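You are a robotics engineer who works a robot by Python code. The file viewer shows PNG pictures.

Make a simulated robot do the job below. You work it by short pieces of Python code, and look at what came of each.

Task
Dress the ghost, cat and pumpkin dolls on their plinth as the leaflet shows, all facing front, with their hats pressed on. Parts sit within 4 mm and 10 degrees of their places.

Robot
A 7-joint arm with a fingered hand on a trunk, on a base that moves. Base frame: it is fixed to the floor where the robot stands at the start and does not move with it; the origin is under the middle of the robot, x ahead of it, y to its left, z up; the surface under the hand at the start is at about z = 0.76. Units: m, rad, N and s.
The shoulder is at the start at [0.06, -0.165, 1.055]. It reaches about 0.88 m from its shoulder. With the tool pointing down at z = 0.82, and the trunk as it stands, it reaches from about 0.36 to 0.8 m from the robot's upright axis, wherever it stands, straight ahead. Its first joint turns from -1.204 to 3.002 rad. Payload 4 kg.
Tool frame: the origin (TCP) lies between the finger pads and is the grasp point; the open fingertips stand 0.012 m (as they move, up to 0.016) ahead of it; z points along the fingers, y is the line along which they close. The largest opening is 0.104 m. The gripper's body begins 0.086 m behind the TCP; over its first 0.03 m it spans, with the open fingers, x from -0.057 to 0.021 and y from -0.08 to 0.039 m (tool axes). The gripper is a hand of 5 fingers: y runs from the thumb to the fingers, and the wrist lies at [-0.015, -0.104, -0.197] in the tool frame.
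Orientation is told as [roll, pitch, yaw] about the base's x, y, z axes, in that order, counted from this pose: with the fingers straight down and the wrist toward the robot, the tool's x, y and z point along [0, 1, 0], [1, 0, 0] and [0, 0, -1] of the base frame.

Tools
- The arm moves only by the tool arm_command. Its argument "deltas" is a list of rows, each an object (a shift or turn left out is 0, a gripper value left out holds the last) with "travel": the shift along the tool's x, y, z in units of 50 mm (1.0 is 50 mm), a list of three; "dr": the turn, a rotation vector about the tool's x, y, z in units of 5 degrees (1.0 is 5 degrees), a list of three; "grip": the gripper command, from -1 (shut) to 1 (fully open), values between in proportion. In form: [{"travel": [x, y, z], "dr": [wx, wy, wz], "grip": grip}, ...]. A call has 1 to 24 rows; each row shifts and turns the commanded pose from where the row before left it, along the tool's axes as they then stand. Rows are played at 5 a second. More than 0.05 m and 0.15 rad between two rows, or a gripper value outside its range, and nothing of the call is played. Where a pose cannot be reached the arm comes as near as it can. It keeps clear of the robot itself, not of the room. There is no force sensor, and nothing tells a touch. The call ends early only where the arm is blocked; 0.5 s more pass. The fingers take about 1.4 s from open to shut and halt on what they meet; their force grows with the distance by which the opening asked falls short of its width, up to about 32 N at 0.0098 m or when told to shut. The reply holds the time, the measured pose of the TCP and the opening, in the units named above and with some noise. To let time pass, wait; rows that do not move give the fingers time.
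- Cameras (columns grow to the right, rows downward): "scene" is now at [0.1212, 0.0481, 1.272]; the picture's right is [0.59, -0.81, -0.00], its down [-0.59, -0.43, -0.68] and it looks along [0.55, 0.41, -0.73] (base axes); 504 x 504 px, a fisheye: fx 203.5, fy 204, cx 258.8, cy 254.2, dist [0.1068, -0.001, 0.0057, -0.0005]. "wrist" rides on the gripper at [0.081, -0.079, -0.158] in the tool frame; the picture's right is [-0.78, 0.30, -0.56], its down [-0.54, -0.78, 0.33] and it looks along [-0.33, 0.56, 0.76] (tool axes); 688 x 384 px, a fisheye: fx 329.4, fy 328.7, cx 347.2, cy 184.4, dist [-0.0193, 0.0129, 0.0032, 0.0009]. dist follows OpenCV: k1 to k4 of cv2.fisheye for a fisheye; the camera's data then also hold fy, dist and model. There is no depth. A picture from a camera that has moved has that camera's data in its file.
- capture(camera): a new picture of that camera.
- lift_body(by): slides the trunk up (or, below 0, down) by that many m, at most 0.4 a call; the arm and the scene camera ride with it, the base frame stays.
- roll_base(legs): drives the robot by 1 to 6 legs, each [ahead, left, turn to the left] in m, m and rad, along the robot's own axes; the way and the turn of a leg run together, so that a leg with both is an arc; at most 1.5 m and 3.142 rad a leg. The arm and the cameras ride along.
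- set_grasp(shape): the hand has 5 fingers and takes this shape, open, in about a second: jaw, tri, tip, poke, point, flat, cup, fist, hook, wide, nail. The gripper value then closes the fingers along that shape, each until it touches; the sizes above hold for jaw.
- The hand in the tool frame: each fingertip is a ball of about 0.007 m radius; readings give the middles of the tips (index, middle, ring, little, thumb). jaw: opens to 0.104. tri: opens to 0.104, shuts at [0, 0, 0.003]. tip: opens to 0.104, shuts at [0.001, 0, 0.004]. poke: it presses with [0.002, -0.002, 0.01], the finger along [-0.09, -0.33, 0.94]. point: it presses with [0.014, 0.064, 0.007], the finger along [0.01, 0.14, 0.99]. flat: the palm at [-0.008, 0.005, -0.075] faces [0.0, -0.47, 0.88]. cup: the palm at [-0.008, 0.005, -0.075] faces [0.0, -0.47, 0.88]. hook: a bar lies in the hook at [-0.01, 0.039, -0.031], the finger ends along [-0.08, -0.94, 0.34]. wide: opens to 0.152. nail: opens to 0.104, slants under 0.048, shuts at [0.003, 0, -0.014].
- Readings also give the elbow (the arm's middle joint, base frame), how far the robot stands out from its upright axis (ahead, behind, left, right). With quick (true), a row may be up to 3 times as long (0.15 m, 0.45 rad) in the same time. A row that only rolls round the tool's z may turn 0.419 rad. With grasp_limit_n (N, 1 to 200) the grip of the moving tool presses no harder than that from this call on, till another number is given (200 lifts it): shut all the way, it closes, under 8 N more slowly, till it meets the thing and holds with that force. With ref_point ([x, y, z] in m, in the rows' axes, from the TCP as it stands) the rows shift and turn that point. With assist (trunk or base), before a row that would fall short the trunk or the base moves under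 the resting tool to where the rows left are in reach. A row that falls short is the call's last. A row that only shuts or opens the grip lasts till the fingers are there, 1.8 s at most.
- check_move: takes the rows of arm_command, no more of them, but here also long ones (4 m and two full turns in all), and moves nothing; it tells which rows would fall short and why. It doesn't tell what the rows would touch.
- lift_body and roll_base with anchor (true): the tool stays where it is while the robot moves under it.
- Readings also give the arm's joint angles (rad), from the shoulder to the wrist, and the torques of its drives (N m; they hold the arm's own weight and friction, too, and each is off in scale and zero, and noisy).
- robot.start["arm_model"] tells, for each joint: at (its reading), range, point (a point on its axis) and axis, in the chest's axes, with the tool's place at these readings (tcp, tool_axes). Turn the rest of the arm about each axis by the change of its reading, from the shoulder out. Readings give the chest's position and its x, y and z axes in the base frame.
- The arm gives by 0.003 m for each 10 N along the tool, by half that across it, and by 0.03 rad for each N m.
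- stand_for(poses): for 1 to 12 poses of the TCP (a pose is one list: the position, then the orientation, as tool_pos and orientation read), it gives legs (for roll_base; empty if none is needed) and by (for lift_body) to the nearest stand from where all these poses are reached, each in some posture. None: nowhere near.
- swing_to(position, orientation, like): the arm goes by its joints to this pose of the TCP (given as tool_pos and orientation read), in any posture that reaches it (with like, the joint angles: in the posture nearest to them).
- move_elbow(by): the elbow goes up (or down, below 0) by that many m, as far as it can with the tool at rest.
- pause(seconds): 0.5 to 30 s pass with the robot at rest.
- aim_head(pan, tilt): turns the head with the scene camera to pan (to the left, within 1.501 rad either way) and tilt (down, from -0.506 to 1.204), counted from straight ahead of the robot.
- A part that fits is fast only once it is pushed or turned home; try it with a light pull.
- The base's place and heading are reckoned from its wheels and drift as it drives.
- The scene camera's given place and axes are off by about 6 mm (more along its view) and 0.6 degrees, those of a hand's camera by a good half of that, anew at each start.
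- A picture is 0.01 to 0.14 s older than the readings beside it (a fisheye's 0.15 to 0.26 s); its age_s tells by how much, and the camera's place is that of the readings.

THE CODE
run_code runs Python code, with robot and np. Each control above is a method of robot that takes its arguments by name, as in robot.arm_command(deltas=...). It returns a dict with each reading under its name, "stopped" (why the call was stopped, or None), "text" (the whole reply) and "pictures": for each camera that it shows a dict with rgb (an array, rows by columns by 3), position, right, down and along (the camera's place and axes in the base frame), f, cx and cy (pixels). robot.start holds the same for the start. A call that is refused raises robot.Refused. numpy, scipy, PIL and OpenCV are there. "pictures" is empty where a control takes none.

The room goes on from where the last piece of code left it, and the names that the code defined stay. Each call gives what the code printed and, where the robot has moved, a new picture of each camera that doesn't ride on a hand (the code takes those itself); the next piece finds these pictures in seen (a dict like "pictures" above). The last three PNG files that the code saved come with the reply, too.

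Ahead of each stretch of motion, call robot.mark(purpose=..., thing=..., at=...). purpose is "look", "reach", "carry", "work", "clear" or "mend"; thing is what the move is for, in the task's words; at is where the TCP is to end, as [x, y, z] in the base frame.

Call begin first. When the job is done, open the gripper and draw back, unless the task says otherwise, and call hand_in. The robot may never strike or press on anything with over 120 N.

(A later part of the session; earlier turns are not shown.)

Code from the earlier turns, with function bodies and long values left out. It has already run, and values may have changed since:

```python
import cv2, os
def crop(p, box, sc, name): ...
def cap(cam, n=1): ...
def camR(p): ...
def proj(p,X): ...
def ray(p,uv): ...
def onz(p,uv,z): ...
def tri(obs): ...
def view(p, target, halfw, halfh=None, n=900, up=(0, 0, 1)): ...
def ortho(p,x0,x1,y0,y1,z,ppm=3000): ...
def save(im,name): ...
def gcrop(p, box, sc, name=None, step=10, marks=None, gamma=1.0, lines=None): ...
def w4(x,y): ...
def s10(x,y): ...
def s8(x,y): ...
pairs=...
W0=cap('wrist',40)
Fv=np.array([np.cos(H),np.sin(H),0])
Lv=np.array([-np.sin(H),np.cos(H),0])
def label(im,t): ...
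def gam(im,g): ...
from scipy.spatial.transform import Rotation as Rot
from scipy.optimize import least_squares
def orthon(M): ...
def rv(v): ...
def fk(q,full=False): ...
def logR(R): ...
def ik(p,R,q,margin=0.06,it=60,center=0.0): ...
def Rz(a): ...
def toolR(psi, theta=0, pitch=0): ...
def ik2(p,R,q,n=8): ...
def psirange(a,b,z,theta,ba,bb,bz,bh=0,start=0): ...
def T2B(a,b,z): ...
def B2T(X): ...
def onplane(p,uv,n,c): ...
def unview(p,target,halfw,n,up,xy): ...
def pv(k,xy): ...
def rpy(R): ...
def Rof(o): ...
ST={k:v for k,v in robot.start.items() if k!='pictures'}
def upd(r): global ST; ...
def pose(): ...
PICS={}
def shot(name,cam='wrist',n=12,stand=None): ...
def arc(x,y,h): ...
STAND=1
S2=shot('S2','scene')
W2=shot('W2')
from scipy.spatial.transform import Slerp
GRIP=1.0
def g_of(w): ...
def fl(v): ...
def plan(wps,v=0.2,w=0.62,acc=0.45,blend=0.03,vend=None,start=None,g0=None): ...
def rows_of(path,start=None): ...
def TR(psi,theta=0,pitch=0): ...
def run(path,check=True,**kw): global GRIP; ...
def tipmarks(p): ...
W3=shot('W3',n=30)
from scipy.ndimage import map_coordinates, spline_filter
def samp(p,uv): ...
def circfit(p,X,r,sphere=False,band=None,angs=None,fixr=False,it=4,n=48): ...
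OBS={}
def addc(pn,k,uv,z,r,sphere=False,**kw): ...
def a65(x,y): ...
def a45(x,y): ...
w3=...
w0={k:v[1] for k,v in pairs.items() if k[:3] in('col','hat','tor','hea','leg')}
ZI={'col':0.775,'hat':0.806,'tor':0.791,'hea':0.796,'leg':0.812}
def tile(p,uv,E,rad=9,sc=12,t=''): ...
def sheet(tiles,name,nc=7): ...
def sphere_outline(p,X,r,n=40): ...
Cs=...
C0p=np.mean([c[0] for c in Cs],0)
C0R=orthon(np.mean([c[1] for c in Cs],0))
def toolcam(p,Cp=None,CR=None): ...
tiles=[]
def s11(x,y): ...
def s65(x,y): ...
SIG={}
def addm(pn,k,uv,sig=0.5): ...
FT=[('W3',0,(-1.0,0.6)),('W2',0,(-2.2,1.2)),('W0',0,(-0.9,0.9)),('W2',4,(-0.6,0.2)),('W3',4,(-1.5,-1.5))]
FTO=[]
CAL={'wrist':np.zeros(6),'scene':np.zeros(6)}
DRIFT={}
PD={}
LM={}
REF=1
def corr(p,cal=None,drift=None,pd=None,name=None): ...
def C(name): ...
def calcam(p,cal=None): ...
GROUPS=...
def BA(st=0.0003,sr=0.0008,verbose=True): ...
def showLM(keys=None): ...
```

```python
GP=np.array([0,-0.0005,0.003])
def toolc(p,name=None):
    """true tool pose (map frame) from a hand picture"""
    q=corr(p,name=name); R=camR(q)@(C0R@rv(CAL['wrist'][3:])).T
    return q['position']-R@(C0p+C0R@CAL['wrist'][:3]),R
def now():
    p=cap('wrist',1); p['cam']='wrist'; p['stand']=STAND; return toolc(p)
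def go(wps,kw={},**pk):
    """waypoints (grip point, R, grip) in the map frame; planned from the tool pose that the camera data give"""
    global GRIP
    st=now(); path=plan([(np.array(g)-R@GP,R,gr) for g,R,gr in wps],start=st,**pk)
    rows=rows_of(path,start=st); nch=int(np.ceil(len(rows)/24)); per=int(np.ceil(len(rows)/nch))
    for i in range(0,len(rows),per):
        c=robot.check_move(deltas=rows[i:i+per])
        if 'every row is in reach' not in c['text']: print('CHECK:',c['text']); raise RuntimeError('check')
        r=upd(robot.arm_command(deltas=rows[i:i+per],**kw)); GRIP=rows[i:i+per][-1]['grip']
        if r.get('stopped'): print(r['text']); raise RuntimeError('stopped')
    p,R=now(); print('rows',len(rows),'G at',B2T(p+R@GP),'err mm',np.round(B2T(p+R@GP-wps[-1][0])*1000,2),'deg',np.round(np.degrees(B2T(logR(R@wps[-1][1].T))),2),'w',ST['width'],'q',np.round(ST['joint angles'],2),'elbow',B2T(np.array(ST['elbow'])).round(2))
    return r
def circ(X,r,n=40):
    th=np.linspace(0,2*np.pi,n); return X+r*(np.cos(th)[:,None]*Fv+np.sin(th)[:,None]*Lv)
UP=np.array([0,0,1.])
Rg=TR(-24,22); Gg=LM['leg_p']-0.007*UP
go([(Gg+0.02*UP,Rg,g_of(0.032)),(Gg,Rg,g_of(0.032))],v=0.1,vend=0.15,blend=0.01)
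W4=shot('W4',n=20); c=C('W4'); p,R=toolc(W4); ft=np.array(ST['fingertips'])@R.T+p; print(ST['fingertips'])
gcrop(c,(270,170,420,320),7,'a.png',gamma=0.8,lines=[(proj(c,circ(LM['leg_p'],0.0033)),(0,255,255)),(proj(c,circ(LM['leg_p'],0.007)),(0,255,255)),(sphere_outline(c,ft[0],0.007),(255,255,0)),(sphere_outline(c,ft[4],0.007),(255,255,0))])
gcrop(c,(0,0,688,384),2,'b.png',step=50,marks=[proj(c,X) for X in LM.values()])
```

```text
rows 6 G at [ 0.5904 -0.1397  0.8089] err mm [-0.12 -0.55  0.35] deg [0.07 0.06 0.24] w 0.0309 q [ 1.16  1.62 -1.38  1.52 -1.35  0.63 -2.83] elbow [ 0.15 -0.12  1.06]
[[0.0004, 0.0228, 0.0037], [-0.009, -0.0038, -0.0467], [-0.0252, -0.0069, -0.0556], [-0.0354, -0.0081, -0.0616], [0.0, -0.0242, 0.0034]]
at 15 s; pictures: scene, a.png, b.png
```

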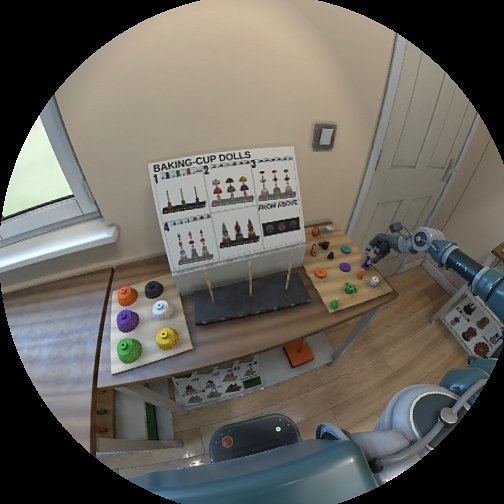

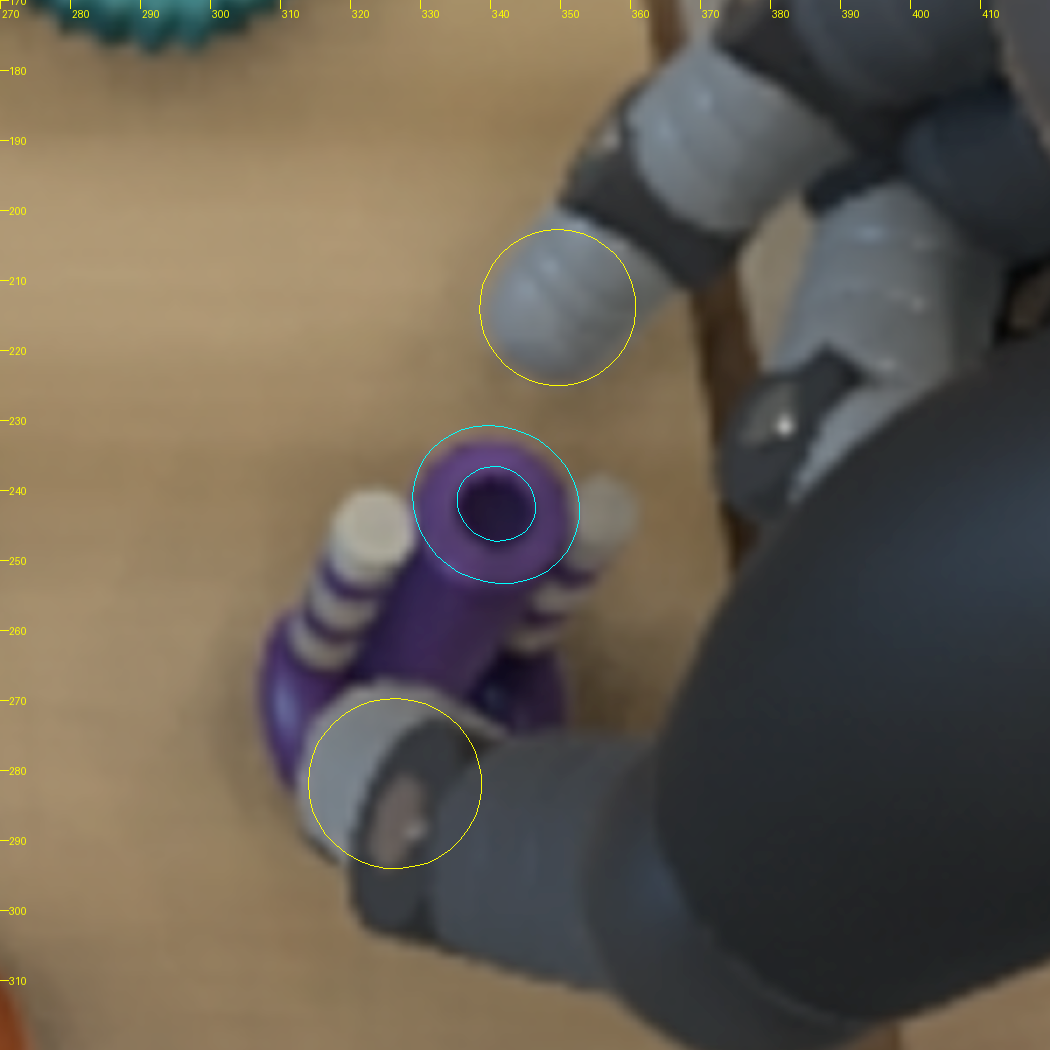

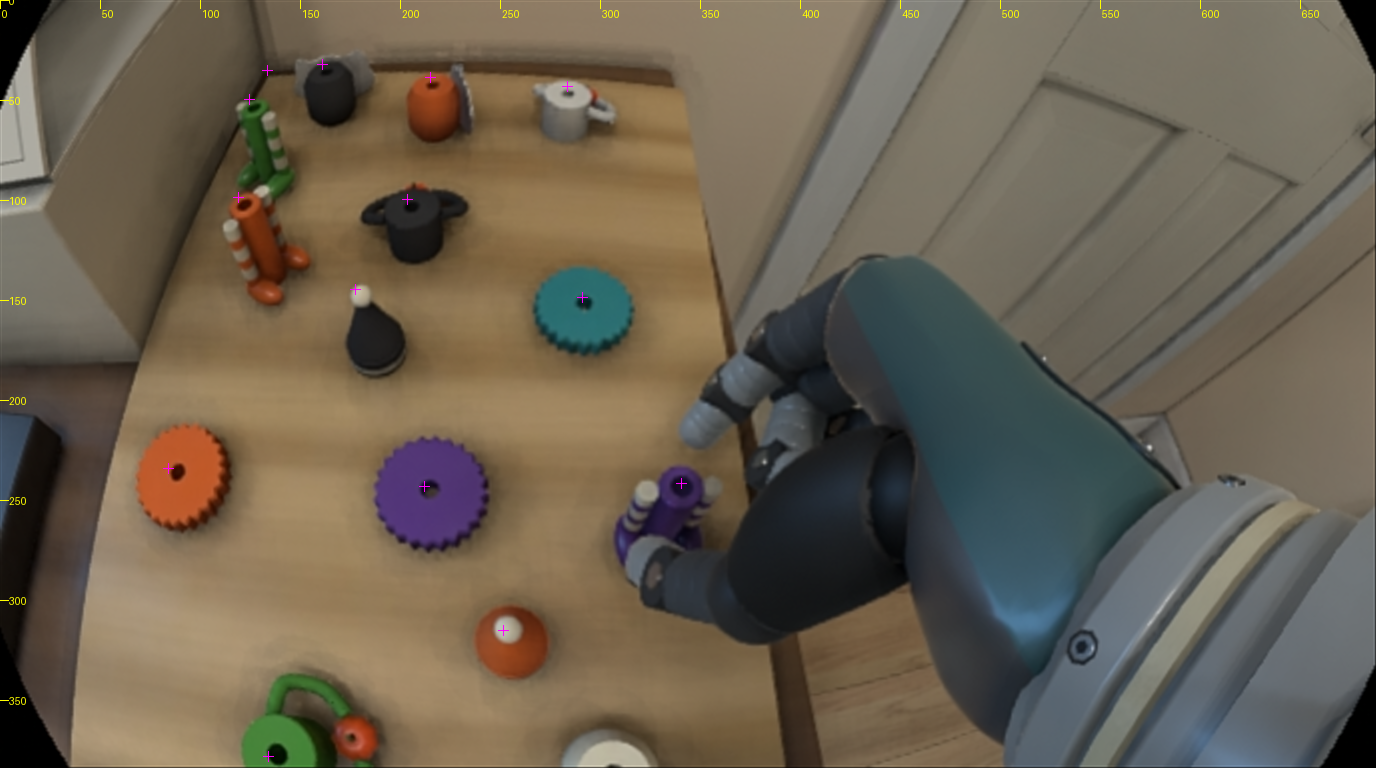

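```python
RAD={'col':(0.0033,False),'hat':(0.0038,True),'tor':(0.0033,False),'hea':(0.0033,False),'leg':(0.0033,False),'cup':(0.0033,False)}
def addfit(pn,k,uv,sig=0.3,z=None):
    c=C(pn); r,sp=RAD[k[:3]]; X,rr,s,E=circfit(c,onz(c,uv,LM[k][2] if z is None else z),r,sp); OBS[(pn,k)]=proj(c,X); SIG[(pn,k)]=sig
    return tile(c,OBS[(pn,k)],E,rad=10,sc=9,t='%s %s %.2f %.2f'%(pn,k,rr*1e3,s*1e3))
D={'head_k':(326,72),'head_o':(432,85),'tor_w':(568,92),'leg_g':(254,107),'leg_o':(244,204),'tor_k':(412,206),'hat_k':(361,295),'col_t':(584,302),'col_o':(177,472),'col_p':(430,489),'leg_p':(681,486),'hat_o':(508,629),'tor_g':(276,754)}
sheet([addfit('W4',k,np.array(v)/2) for k,v in D.items()],'a.png')
for st,sr in [(0.0003,0.0008),(0.001,0.004)]:
    BA(st,sr)
showLM(['leg_p','leg_o','col_o','tipR','trayFL'])
for nm in ['W0','W2','W3','W4']:
    p=PICS[nm]; t,R=toolc(p,nm); t2,R2=toolc(p); tr=np.array(p['st']['tool_pos']); Rr=Rof(p['st']['orientation'])
    print(nm,'true-reading',np.round((t-tr)*1e3,1),np.round(logR(R@Rr.T)*1e3,1),'| true-camdata',np.round((t-t2)*1e3,1),np.round(logR(R@R2.T)*1e3,1))
```

```text
cost 122.8 dof 192
wrist [ 0.4  0.2 -2.   3.8  2.3  0.7] +- [0.5 0.6 1.1 2.  1.9 3. ]
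scene [-3.6  0.5 -2.6 -3.4  7.5 -5.8] drift {0: array([-1.3, -0.4, -2.7])}
S0 28 rms 0.33 [ 0.1  0.   0.1  0.  -0.6 -0.1] []
S2 27 rms 0.25 [-0.1  0.1 -0.1  0.3  0.5  0.1] []
W0 19 rms 0.20 [-0.1 -0.  -0.1 -0.1  0.3  0.1] []
W2 15 rms 0.16 [-0.3  0.2  0.1  0.5  0.2 -0. ] []
W3 15 rms 0.35 [ 0.6 -0.4 -1.1 -1.8  0.4  0.2] []
W4 13 rms 0.15 [-0.3  0.1  1.1  1.2 -0.9 -0.4] []
cost 58.9 dof 192
wrist [ 0.1  0.1 -1.3  2.4  3.5 -0.2] +- [0.7 0.7 1.2 3.  3.1 3.4]
scene [-3.4  0.7 -1.4 -3.5  7.8 -6.1] drift {0: array([-1.1,  0. , -3.2])}
S0 28 rms 0.32 [ 0.1  0.1 -0.  -1.7 -1.  -0.2] []
S2 27 rms 0.25 [-0.2  0.2  0.  -0.4  0.7 -0. ] []
W0 19 rms 0.19 [-0.1 -0.1 -0.5 -0.8 -0.4  0.3] []
W2 15 rms 0.13 [-0.3  0.2  0.2  0.9 -0.5 -0.4] []
W3 15 rms 0.21 [ 1.  -0.2 -1.5 -3.1 -0.   0.8] []
W4 13 rms 0.07 [-0.5 -0.2  1.8  1.5 -1.2 -0.8] []
leg_p [ 0.5919 -0.1405  0.8113] [1.2 1.  2. ]
leg_o [0.7024 0.0249 0.8113] [1.6 1.1 2. ]
col_o [0.6051 0.0414 0.7741] [1.3 1.  2.2]
tipR [0.5681 0.1807 0.9227] [1.5 1.5 2. ]
trayFL [0.4604 0.082  0.7631] [1.3 1.3 3. ]
W0 true-reading [-1.1  0.2 -0.6] [-1.5  0.4 -2.4] | true-camdata [-0.  -0.2 -0.4] [-0.8 -0.4  0.3]
W2 true-reading [-1.1 -0.2 -0.2] [-1.4 -0.3 -0.3] | true-camdata [-0.2  0.3  0.1] [ 0.9 -0.5 -0.4]
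W3 true-reading [ 1.1 -0.7 -0.8] [-0.4 -1.3  0. ] | true-camdata [ 1.  -0.6 -1.4] [-3.1 -0.   0.8]
W4 true-reading [-1.  -0.9  3. ] [ 0.6  1.5 -0.5] | true-camdata [-0.3 -0.   1.9] [ 1.5 -1.2 -0.8]
at 15 s; pictures: a.png
```

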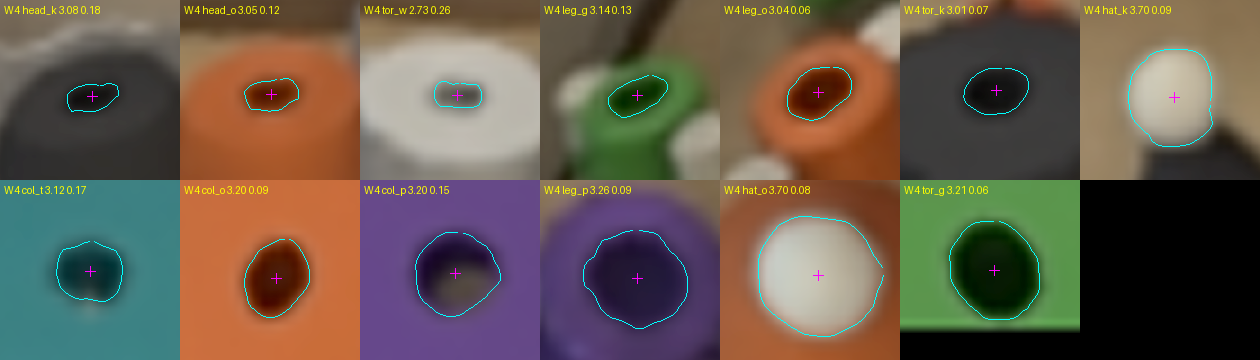

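```python
def autofit(pn,keys,tiles=None):
    for k in keys:
        t=addfit(pn,k,OBS[('W4',k)])
a=shot('W4b',n=8); autofit('W4b',D); print(a['age_s'],(a['position']-W4['position'])*1e3)
print({k:np.round(OBS[('W4b',k)]-OBS[('W4',k)],1).tolist() for k in D})
r=upd(robot.pause(seconds=0.5)); print(r['clock'],r['tool_pos'],W4['st']['tool_pos'],r['orientation'],W4['st']['orientation'])
a=shot('W4c',n=8); autofit('W4c',D); print(a['age_s'],(a['position']-W4['position'])*1e3,logR(camR(a)@camR(W4).T)*1e3)
print({k:np.round(OBS[('W4c',k)]-OBS[('W4',k)],1).tolist() for k in D})
```

```text
0.243 [ 0. -0.  0.]
{'head_k': [-0.0, 0.0], 'head_o': [0.0, 0.0], 'tor_w': [0.0, 0.0], 'leg_g': [-0.0, 0.0], 'leg_o': [0.0, -0.0], 'tor_k': [0.0, 0.0], 'hat_k': [0.0, 0.0], 'col_t': [-0.0, -0.0], 'col_o': [0.0, 0.0], 'col_p': [-0.0, -0.0], 'leg_p': [-0.0, 0.0], 'hat_o': [-0.0, -0.0], 'tor_g': [-0.0, -0.0]}
15.4 [0.6075, -0.0004, 0.8109] [0.6077, -0.0005, 0.8106] [0.386, -0.001, -0.183] [0.386, -0.001, -0.183]
0.219 [-0.2  0.1  0.3] [-0.1333 -0.3222 -0.1687]
{'head_k': [0.9, 0.9], 'head_o': [-0.5, -2.0], 'tor_w': [-0.1, -1.8], 'leg_g': [1.1, 0.7], 'leg_o': [-0.5, -0.4], 'tor_k': [-1.0, -1.9], 'hat_k': [-1.7, -2.0], 'col_t': [-0.0, -1.2], 'col_o': [-2.6, -0.8], 'col_p': [-1.1, -0.6], 'leg_p': [0.8, -0.5], 'hat_o': [-0.7, 0.6], 'tor_g': [-2.4, 1.3]}
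at 15 s; pictures: scene
```

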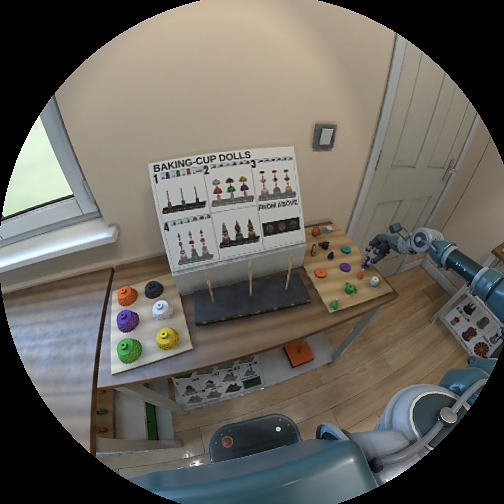

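```python
import inspect
for k in list(OBS):
    if k[0] in ('W4b','W4c'): del OBS[k]
del PICS['W4b']
LOOSE={'W3':4,'W4':4}
def BA(st=0.0004,sr=0.0012,verbose=True,only=None):
    from collections import Counter
    from scipy.sparse import lil_matrix
    cnt=Counter(k for _,k in OBS); names=sorted(k for k in cnt if cnt[k]>=2); pn=sorted({a for a,k in OBS if k in names})
    stands=sorted({PICS[a]['stand'] for a in pn}-{REF})
    for k in names:
        if k not in LM: LM[k]=tri([(C(a),uv) for (a,kk),uv in OBS.items() if kk==k])[0]
    x0=np.concatenate([CAL['wrist'],CAL['scene']]+[DRIFT.get(s,np.zeros(3)) for s in stands]+[PD.get(a,np.zeros(6)) for a in pn]+[LM[k] for k in names])
    o1=12+3*len(stands); o2=o1+6*len(pn); ki={k:i for i,k in enumerate(names)}
    per={a:[k for (b,k) in OBS if b==a and k in ki] for a in pn}
    UV={a:np.array([OBS[(a,k)] for k in per[a]]) for a in pn}; SG={a:np.array([SIG.get((a,k),0.3) for k in per[a]]) for a in pn}; IX={a:[ki[k] for k in per[a]] for a in pn}
    def pic(i,a,x):
        p=PICS[a]; dr=np.zeros(3) if p['stand']==REF else x[12+3*stands.index(p['stand']):][:3]
        return corr(p,x[:6] if p['cam']=='wrist' else x[6:12],dr,x[o1+6*i:][:6])
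    def pri(x):
        L=x[o2:].reshape(-1,3); res=[x[:3]/0.0025,x[3:6]/0.005,x[6:9]/0.005,x[9:12]/0.008]
        res.append((x[o1:o2].reshape(-1,6)/np.array([[st]*3+[sr]*3])/np.array([LOOSE.get(a,1) for a in pn])[:,None]).ravel())
        for j in range(len(stands)): res.append(x[12+3*j:][:3]/[0.02,0.02,0.03])
        for g in GROUPS:
            z=np.array([L[ki[k],2] for k in g if k in ki])
            if len(z)>1: res.append((z-z.mean())/0.0002)
        for s in 'LMR':
            if 'tip'+s in ki and 'base'+s in ki: res.append((L[ki['tip'+s],:2]-L[ki['base'+s],:2])/0.0002)
        if all('tip'+s in ki for s in 'LMR'): res.append((L[ki['tipL'],:2]+L[ki['tipR'],:2]-2*L[ki['tipM'],:2])/0.0002)
        return np.concatenate(res)
    x=x0.copy(); n=len(x); h=1e-6; r0=pri(x); Jp=np.stack([(pri(x+h*e)-r0)/h for e in np.eye(n)],1)
    for it in range(6):
        Hs=Jp.T@Jp; rp=pri(x); g=Jp.T@rp; cost=rp@rp; m=len(rp); D={}
        ff=lambda c:np.concatenate([(proj(calcam(PICS[a],c),ft)-uv)/sg for a,ft,uv,sg in FTO])
        e=ff(x[:6]); J=np.stack([(ff(x[:6]+h*d)-e)/h for d in np.eye(6)],1); Hs[:6,:6]+=J.T@J; g[:6]+=J.T@e; cost+=e@e; m+=len(e)
        L=x[o2:].reshape(-1,3)
        for i,a in enumerate(pn):
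            p=PICS[a]; c=pic(i,a,x); X=L[IX[a]]; u=proj(c,X); e=u-UV[a]; D[a]=e
            cols=list(range(0,6) if p['cam']=='wrist' else range(6,12))+list(range(o1+6*i,o1+6*i+6))
            if p['stand']!=REF: j=12+3*stands.index(p['stand']); cols+=[j,j+1,j+2]
            J=np.zeros((len(X),2,n))
            for cc in cols:
                xx=x.copy(); xx[cc]+=h; J[:,:,cc]=(proj(pic(i,a,xx),X)-u)/h
            for d in range(3): J[np.arange(len(X)),:,o2+3*np.array(IX[a])+d]=(proj(c,X+h*np.eye(3)[d])-u)/h
            w=1/SG[a]; w=w/np.sqrt(1+(np.linalg.norm(e,axis=1)*w/2.5)**2)
            J=(J*w[:,None,None]).reshape(-1,n); ew=(e*w[:,None]).ravel(); Hs+=J.T@J; g+=J.T@ew; cost+=ew@ew; m+=len(ew)
        x=x-np.linalg.solve(Hs,g)
    CAL['wrist']=x[:6]; CAL['scene']=x[6:12]
    for j,s in enumerate(stands): DRIFT[s]=x[12+3*j:][:3]
    for i,a in enumerate(pn): PD[a]=x[o1+6*i:][:6]
    for k in names: LM[k]=x[o2+3*ki[k]:][:3]
    sd=np.sqrt(np.diag(np.linalg.inv(Hs))); BA.sd={k:sd[o2+3*ki[k]:][:3] for k in names}
    if verbose:
        print('cost',round(cost,1),'dof',m-n); print('wrist',np.round(x[:6]*1e3,1),'+-',np.round(sd[:6]*1e3,1)); print('scene',np.round(x[6:12]*1e3,1),'drift',{s:np.round(v*1e3,1) for s,v in DRIFT.items()})
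        for a in (only or pn): print(a,len(per[a]),'rms %.2f'%np.sqrt((D[a]**2).mean()),np.round(PD[a]*1e3,1),[(k,np.round(e,1).tolist()) for k,e,s in zip(per[a],D[a],SG[a]) if np.abs(e).max()>3*s])
BA()
c=C('W4c'); sheet([addfit('W4c',k,proj(c,LM[k])) for k in D],'a.png'); BA(); showLM(['leg_p','leg_o','col_o','tipR','trayFL'])
t,R=toolc(PICS['W4c'],'W4c'); print('leg top rel. to grip point (tool-level axes)',Rz(np.radians(-24+13.3)).T@(LM['leg_p']-t-R@GP))
```

```text
cost 51.0 dof 192
wrist [ 0.   0.1 -1.3  2.2  3.7 -0.2] +- [0.6 0.7 1.2 2.8 2.8 3.3]
scene [-2.7  0.1 -1.1 -3.9  8.2 -6.2] drift {0: array([-0.8, -0.6, -2.6])}
S0 28 rms 0.33 [ 0.   0.   0.  -0.1 -0.3 -0. ] []
S2 27 rms 0.25 [-0.1  0.  -0.   0.   0.3 -0. ] []
W0 19 rms 0.20 [-0.  -0.  -0.2 -0.2  0.3  0. ] []
W2 15 rms 0.13 [ 0.   0.   0.1  0.1 -0.5 -0.1] []
W3 15 rms 0.20 [ 1.1 -0.5 -1.3 -2.6 -0.   1.2] []
W4 13 rms 0.06 [-0.3 -0.4  2.4  1.2 -0.9 -0.5] []
cost 54.1 dof 218
wrist [-0.1  0.  -1.2  1.9  4.1 -0.8] +- [0.5 0.6 1.2 2.2 2.2 3.1]
scene [-2.  -0.3 -0.1 -4.1  8.3 -6.4] drift {0: array([-0.9, -0.5, -2.6])}
S0 28 rms 0.33 [ 0.   0.1  0.   0.1 -0.3  0.1] []
S2 27 rms 0.25 [-0.1 -0.  -0.  -0.1  0.4 -0.1] []
W0 19 rms 0.21 [-0.  -0.1 -0.2 -0.3  0.4  0. ] []
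W2 15 rms 0.13 [-0.1  0.1  0.1  0.2 -0.2 -0.1] []
W3 15 rms 0.21 [ 0.7 -0.2 -0.8 -2.   0.6  1.5] []
W4 13 rms 0.06 [-0.8 -0.1  3.2  1.7 -0.2 -0.2] []
W4c 13 rms 0.07 [ 0.1 -0.  -0.1 -0.1 -0.4 -0.2] []
leg_p [ 0.5913 -0.1401  0.8133] [0.7 0.6 1.3]
leg_o [0.7008 0.0245 0.8133] [1.  0.7 1.3]
col_o [0.604  0.0409 0.7765] [0.9 0.6 1.3]
tipR [0.5675 0.1794 0.9241] [1.2 1.1 1.7]
trayFL [0.4603 0.0811 0.7655] [1.1 1.  2.4]
leg top rel. to grip point (tool-level axes) [ 0.0009 -0.      0.0041]
at 15 s; pictures: a.png
```

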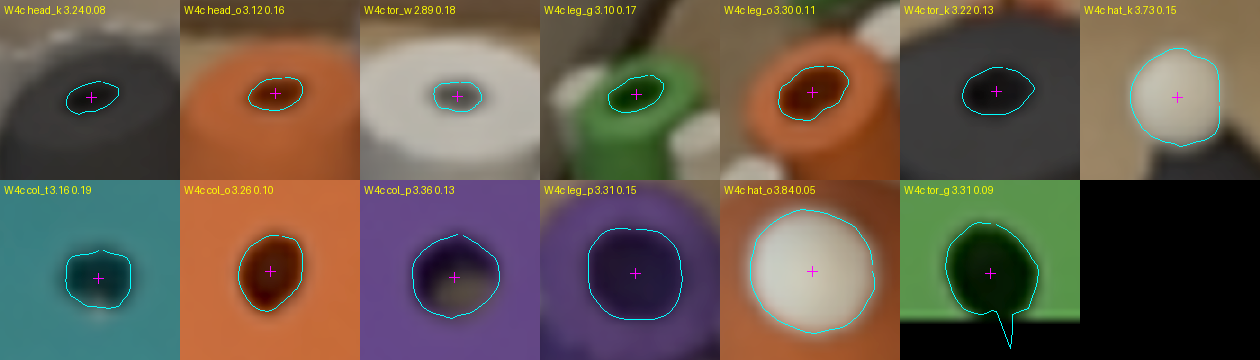

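```python
def Z(g): return {'travel':[0,0,0],'dr':[0,0,0],'grip':float(g)}
def go(wps,kw={},tail=2,extra=None,**pk):
    global GRIP
    st=now(); path=plan([(np.array(g)-R@GP,R,gr) for g,R,gr in wps],start=st,**pk)
    rows=rows_of(path,start=st); rows+=[Z(g) for g in (extra or [])]; rows+=[Z(rows[-1]['grip'])]*tail
    nch=int(np.ceil(len(rows)/24)); per=int(np.ceil(len(rows)/nch))
    for i in range(0,len(rows),per):
        c=robot.check_move(deltas=rows[i:i+per])
        if 'every row is in reach' not in c['text']: print('CHECK:',c['text']); raise RuntimeError('check')
        r=upd(robot.arm_command(deltas=rows[i:i+per],**kw)); GRIP=rows[i:i+per][-1]['grip']
        if r.get('stopped'): print(r['text']); raise RuntimeError('stopped')
    p,R=now(); print('rows',len(rows),'G at',B2T(p+R@GP),'err mm',np.round(B2T(p+R@GP-wps[-1][0])*1000,2),'deg',np.round(np.degrees(B2T(logR(R@wps[-1][1].T))),2),'w',ST['width'],'q',np.round(ST['joint angles'],2),'elbow',B2T(np.array(ST['elbow'])).round(2))
    return r
Gg=LM['leg_p']-0.007*UP
r=go([(Gg,Rg,g_of(0.026))],kw={'grasp_limit_n':5},extra=[-1],tail=1,v=0.05)
print(r['text'])
W5=shot('W5',n=20); c=C('W5'); p,R=toolc(W5); ft=np.array(ST['fingertips'])@R.T+p
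gcrop(c,(280,190,400,310),8,'a.png',gamma=0.8,lines=[(proj(c,circ(LM['leg_p'],0.0033)),(0,255,255)),(sphere_outline(c,ft[0],0.007),(255,255,0)),(sphere_outline(c,ft[4],0.007),(255,255,0))])
```

```text
rows 3 G at [ 0.5929 -0.1411  0.8051] err mm [ 1.67 -0.98 -1.22] deg [ 0.11 -0.08  0.19] w 0.0112 q [ 1.16  1.62 -1.38  1.51 -1.35  0.63 -2.83] elbow [ 0.15 -0.12  1.06]
clock: 17.5
tool_pos: [0.6088, 0.0001, 0.8085]
orientation: [0.386, -0.001, -0.183]
width: 0.0112
shape: tip
fingertips: [[0.0008, 0.0102, 0.0036], [-0.0085, -0.0041, -0.0526], [-0.0244, -0.0073, -0.0623], [-0.0361, -0.0068, -0.0668], [0.0005, -0.0139, 0.0026]]
joint angles: [1.161, 1.618, -1.381, 1.513, -1.351, 0.627, -2.829]
joint torques: [5.01, 7.51, 9.3, -0.27, 0.23, -1.38, 0.1]
elbow: [0.175, -0.0809, 1.0561]
joints allow a turn about the tool's z of: [2.618, 0.0]
trunk travel left (down, up): [-0.55, 0.36]
robot x, y, heading: [0.0048, 0.4005, 0.222]
stands out: [0.539, 0.24, 0.24, 0.614]
chest position: [0.0051, 0.3964, 1.0557]
chest axes: [[0.9766, 0.2149, -0.0013], [-0.2149, 0.9766, 0.0045], [0.0022, -0.0041, 1.0]]
head pan, tilt: [-0.251, 0.752]
at 17 s; pictures: scene, a.png
```

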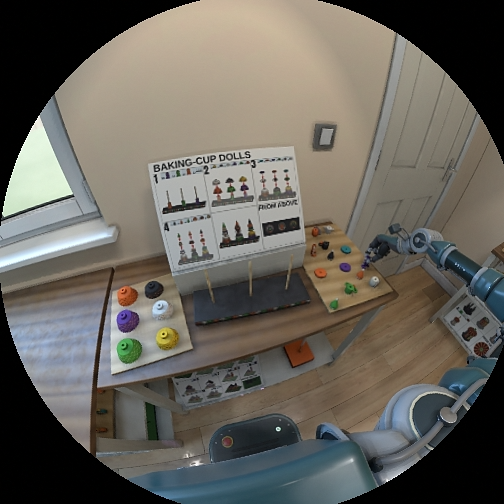

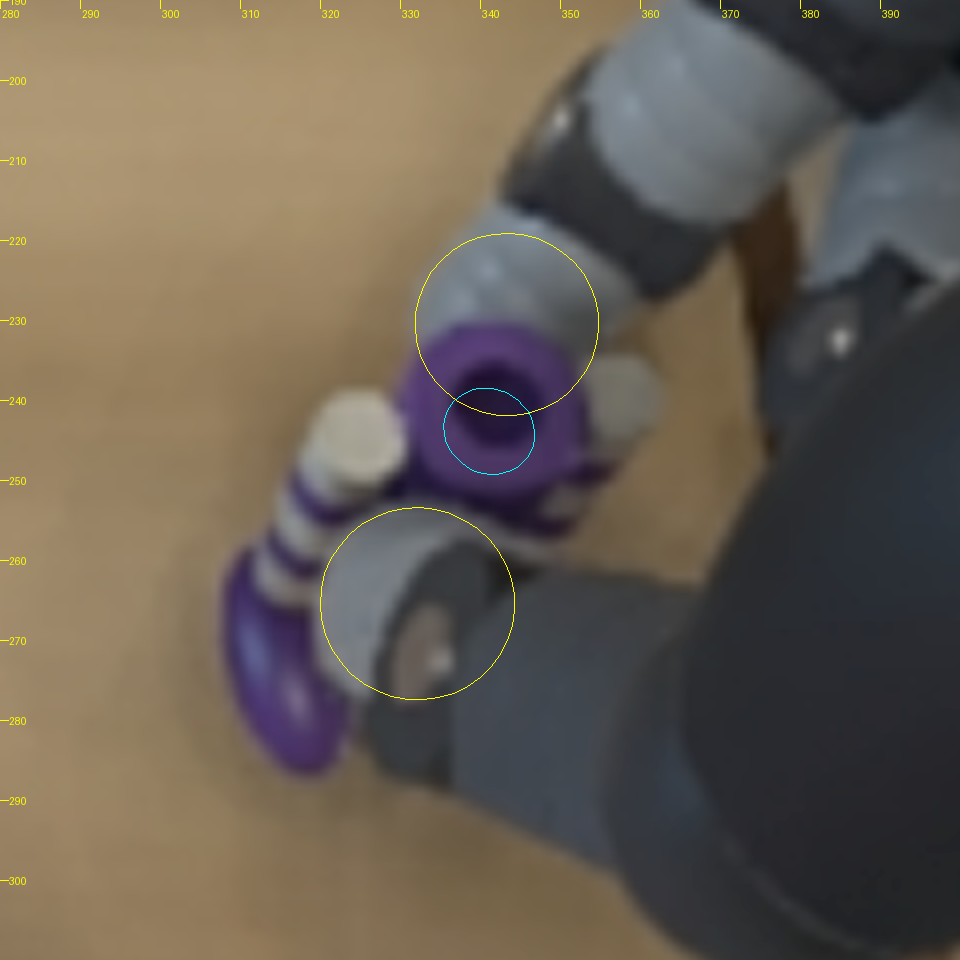

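```python
GONE={'leg_p'}
HANDMASK=np.array([(300,300),(310,250),(325,215),(350,175),(420,120),(470,120),(690,230),(690,390),(500,390),(440,320),(370,335),(320,315)],np.float32)
def visible(c,k):
    uv=proj(c,LM[k]); d=LM[k]-c['position']
    if not(6<uv[0]<681 and 6<uv[1]<377) or np.hypot(uv[0]-347,uv[1]-184)>365: return False
    if cv2.pointPolygonTest(HANDMASK,(float(uv[0]),float(uv[1])),True)>-5: return False
    return -d[2]/np.linalg.norm(d)>0.4
def locate(pn,keys=None,name='c.png',skip=()):
    keys=[k for k in (keys or LM) if k[:3] in RAD and k not in GONE and k not in skip and visible(C(pn),k)]
    for it in range(2):
        c=C(pn); tiles=[addfit(pn,k,proj(c,LM[k])) for k in keys]; BA(verbose=it==1,only=[pn])
    if tiles and name: sheet(tiles,name)
locate('W5')
for nm in ['W0','W2','W4c','W5']:
    p=PICS[nm]; t,R=toolc(p,nm); t2,R2=toolc(p); tr=np.array(p['st']['tool_pos']); Rr=Rof(p['st']['orientation'])
    print(nm,'true-reading',np.round((t-tr)*1e3,1),np.round(logR(R@Rr.T)*1e3,1),'| true-camdata',np.round((t-t2)*1e3,1),np.round(logR(R@R2.T)*1e3,1))
c4,c5=C('W4c'),C('W5'); X=LM['leg_p']-0.02*UP
save(np.hstack([gam(view(c,X,0.025,n=700,up=Fv),0.7) for c in (c4,c5)]),'a.png')
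```

```text
cost 65.3 dof 240
wrist [-0.1  0.2 -1.2  2.8  4.4 -0.8] +- [0.5 0.6 1.2 2.1 2.1 3.1]
scene [-2.3  0.1 -0.8 -3.8  8.  -6.7] drift {0: array([-0.8, -0.6, -2.5])}
W5 11 rms 0.10 [-0.7  0.2  0.3  0.6  0.6  0.3] []
W0 true-reading [-0.7 -0.3 -0.4] [-0.9  1.2 -2.1] | true-camdata [-0.1 -0.1 -0.2] [-0.2  0.3  0. ]
W2 true-reading [-0.8 -0.5 -0.2] [-2.1 -0.3 -0.1] | true-camdata [0.1 0.  0.2] [ 0.1 -0.5 -0.1]
W4c true-reading [ 0.1 -1.3  0.9] [-1.7  1.6 -0.1] | true-camdata [ 0.8 -0.4 -0.3] [-0.7 -0.7 -0.3]
W5 true-reading [ 0.2 -1.8 -0.4] [ 0.9  1.1 -0.1] | true-camdata [-0.8  0.4  0.2] [0.6 0.6 0.3]
at 17 s; pictures: c.png, a.png
```

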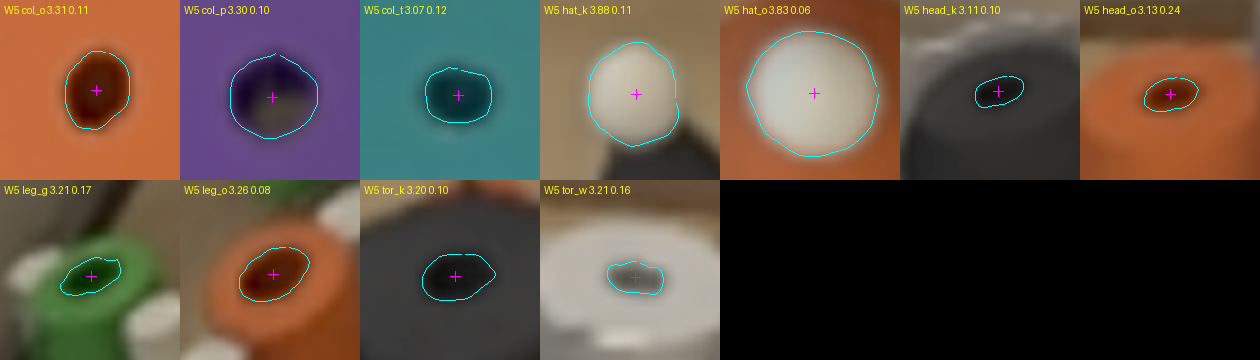

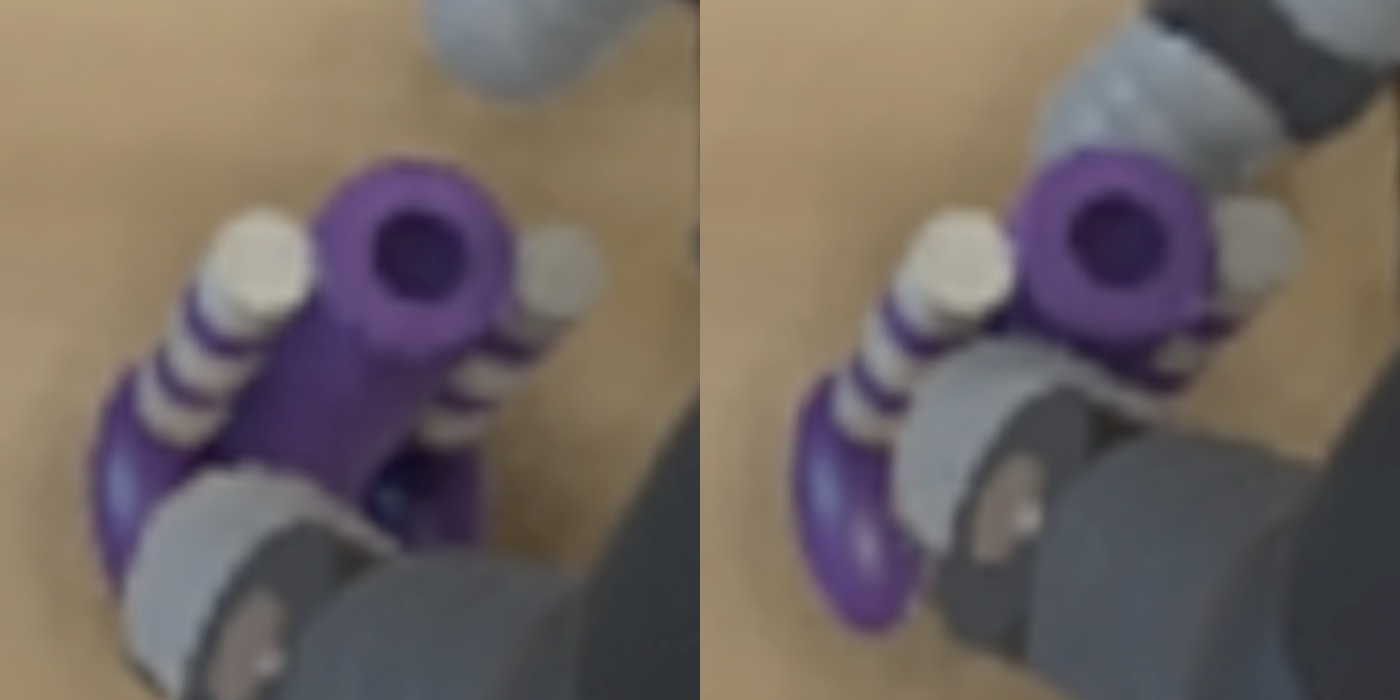

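```python
def unv(c,X,hw,n,xy): return unview(c,X,hw,n,Fv,xy)
def legpose(c,top,A,B,show=None):
    T,r,s,E=circfit(c,top,0.0033); L=[(E,(0,255,255))]; P=[]
    for uv in (A,B):
        X,r2,s2,E2=circfit(c,onz(c,uv,top[2]-0.002),0.0034,band=0.0012); P.append(X); L.append((E2,(255,255,0)))
    d=B2T(P[1]-P[0]); yaw=np.degrees(np.arctan2(d[1],d[0]))-90
    print('hole',B2T(T),'mid-hole',np.round(B2T((P[0]+P[1])/2-T)*1e3,2),'span',round(np.linalg.norm(d)*1e3,2),'facing',round(yaw%360,1))
    if show: u=proj(c,T); gcrop(c,(u[0]-45,u[1]-35,u[0]+45,u[1]+55),9,show,gamma=0.75,lines=L)
    return T,yaw%360
X=LM['leg_p']-0.02*UP
legpose(c4,LM['leg_p'],unv(c4,X,0.025,700,(265,258)),unv(c4,X,0.025,700,(558,272)))
T,yaw=legpose(c5,LM['leg_p']+0.001*Fv,unv(c5,X,0.025,700,(262,262)),unv(c5,X,0.025,700,(550,243)))
t,R=toolc(W5,'W5')
HELD={'name':'leg_p','top':R.T@(T-t),'R':R.T@Rz(np.radians(yaw+13.3)),'h':0.048}
print(HELD['top'])
FRONT=178.4
def holdpose(bottom,facing):
    """grip point and tool R that put the held part's bottom centre at `bottom`, upright"""
    R=Rz(np.radians(facing+13.3))@HELD['R'].T
    return bottom+HELD['h']*UP-R@HELD['top']+R@GP,R
Gp,Rp=holdpose(LM['tipR']+0.012*UP,FRONT); G0=t+R@GP
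robot.mark(purpose='carry',thing='purple legs',at=fl(holdpose(LM['baseR'],FRONT)[0]))
Rm=Slerp([0,1],Rot.from_matrix([R,Rp]))(0.5).as_matrix()
go([(G0+0.07*UP,R,-1),(T2B(0.58,0.05,0.985),Rm,-1),(Gp+0.008*UP-0.03*Lv,Rp,-1),(Gp,Rp,-1)],vend=0.25)
W6=shot('W6',n=20); S6=shot('S6','scene'); c=C('W6')
gcrop(c,(0,0,688,384),2,'b.png',step=50,marks=[proj(c,X) for X in LM.values()])
gcrop(C('S6'),(240,170,360,310),8,'a.png',gamma=0.8)
```

```text
hole [ 0.592  -0.1408  0.8124] mid-hole [-0.03 -0.02 -2.  ] span 20.24 facing 183.2
hole [ 0.593  -0.1407  0.8124] mid-hole [-0.02  0.07 -2.  ] span 20.03 facing 188.6
[ 0.0028  0.0002 -0.0035]
rows 16 G at [0.5668 0.1827 0.9768] err mm [-0.41  2.84  0.35] deg [ 0.14 -0.2  -0.06] w 0.0099 q [ 1.49  1.23 -1.09  2.33 -2.    1.59 -1.42] elbow [ 0.28 -0.09  1.05]
at 21 s; pictures: scene, b.png, a.png
```

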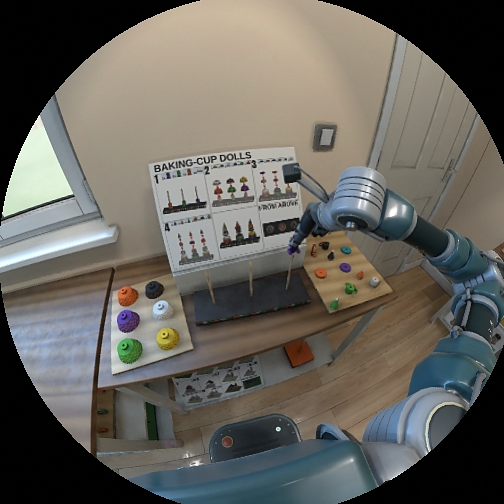

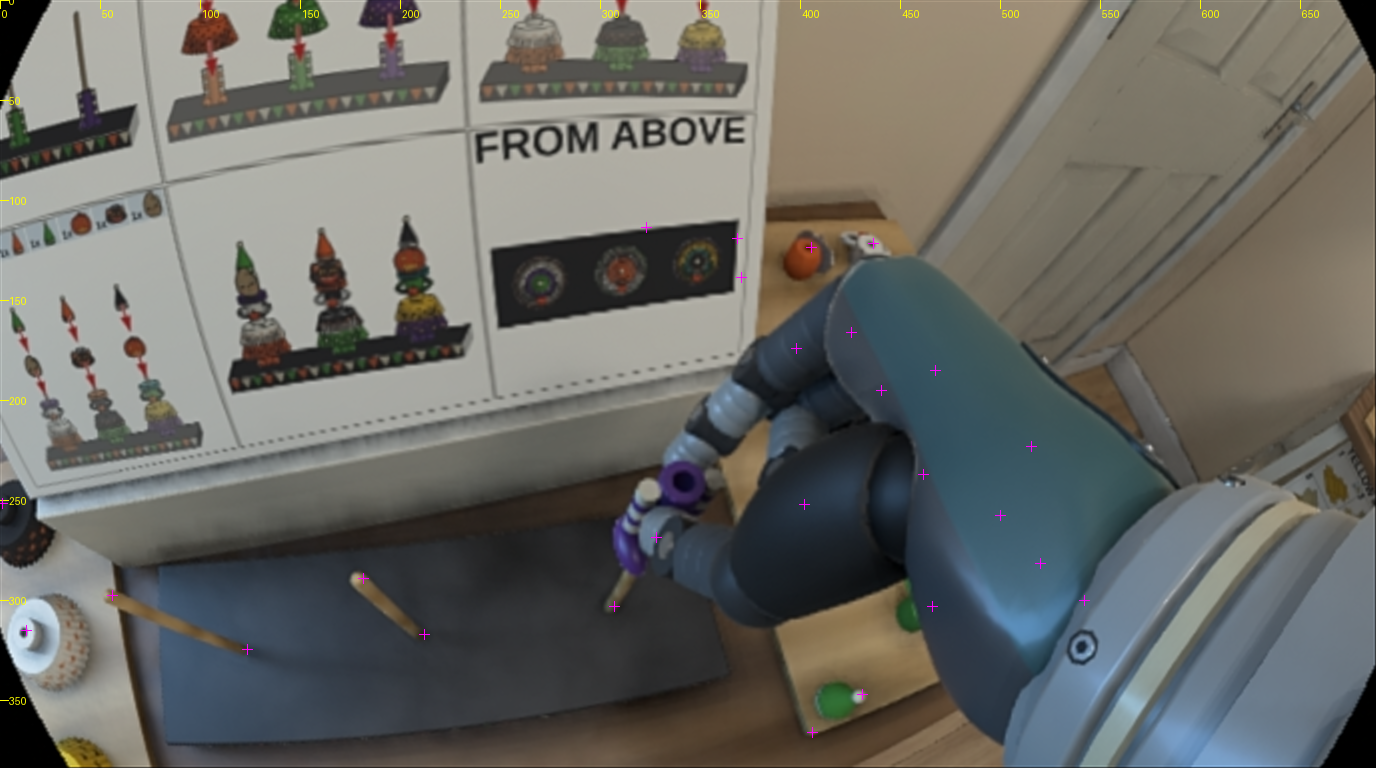

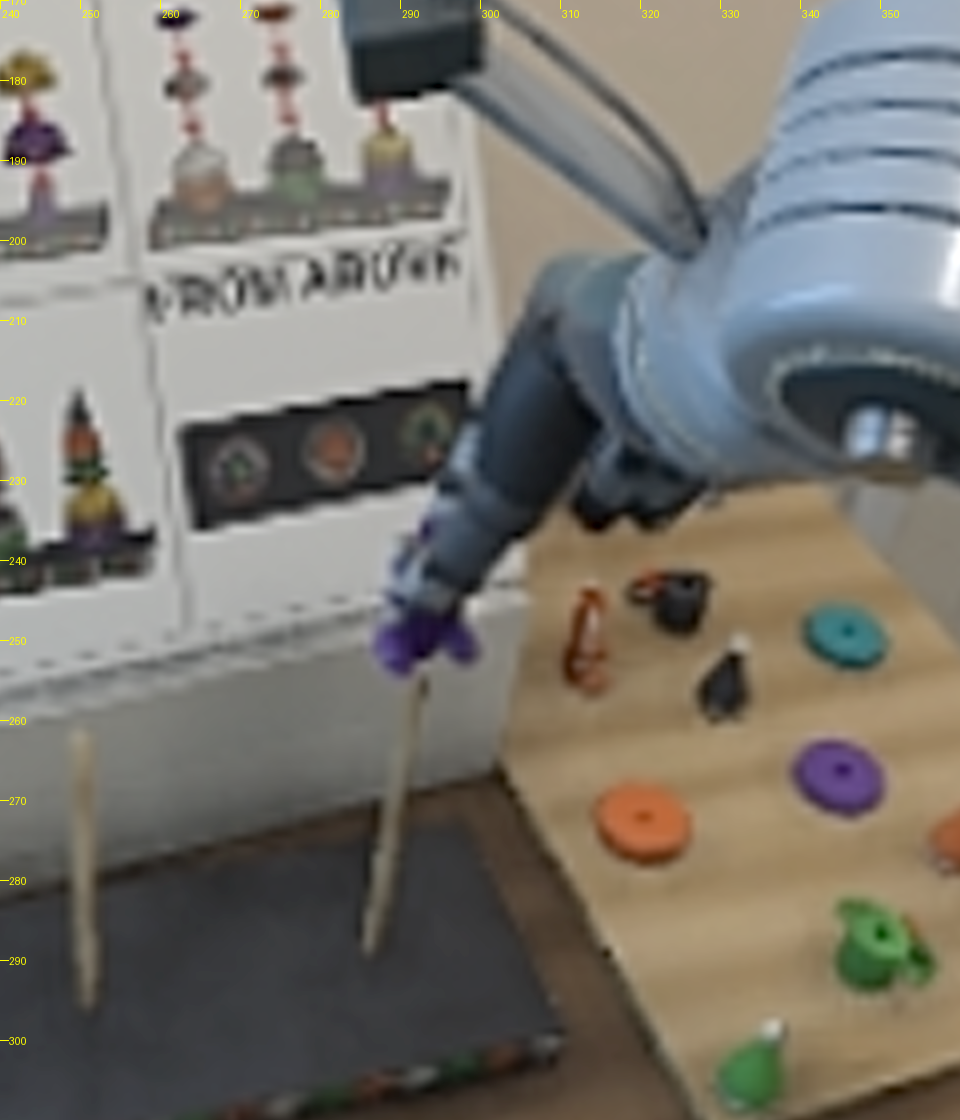

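```python
W6=shot('W6',n=40); c=C('W6')
gcrop(c,(0,90,260,250),5.5,'a.png',step=0)
gcrop(c,(0,0,390,100),3.7,'b.png',step=0)
gcrop(c,(40,210,400,384),4,'c.png',gamma=0.7,marks=[proj(c,LM[k]) for k in LM if k[:3] in('tip','bas')])
```

```text
at 21 s; pictures: a.png, b.png, c.png
```

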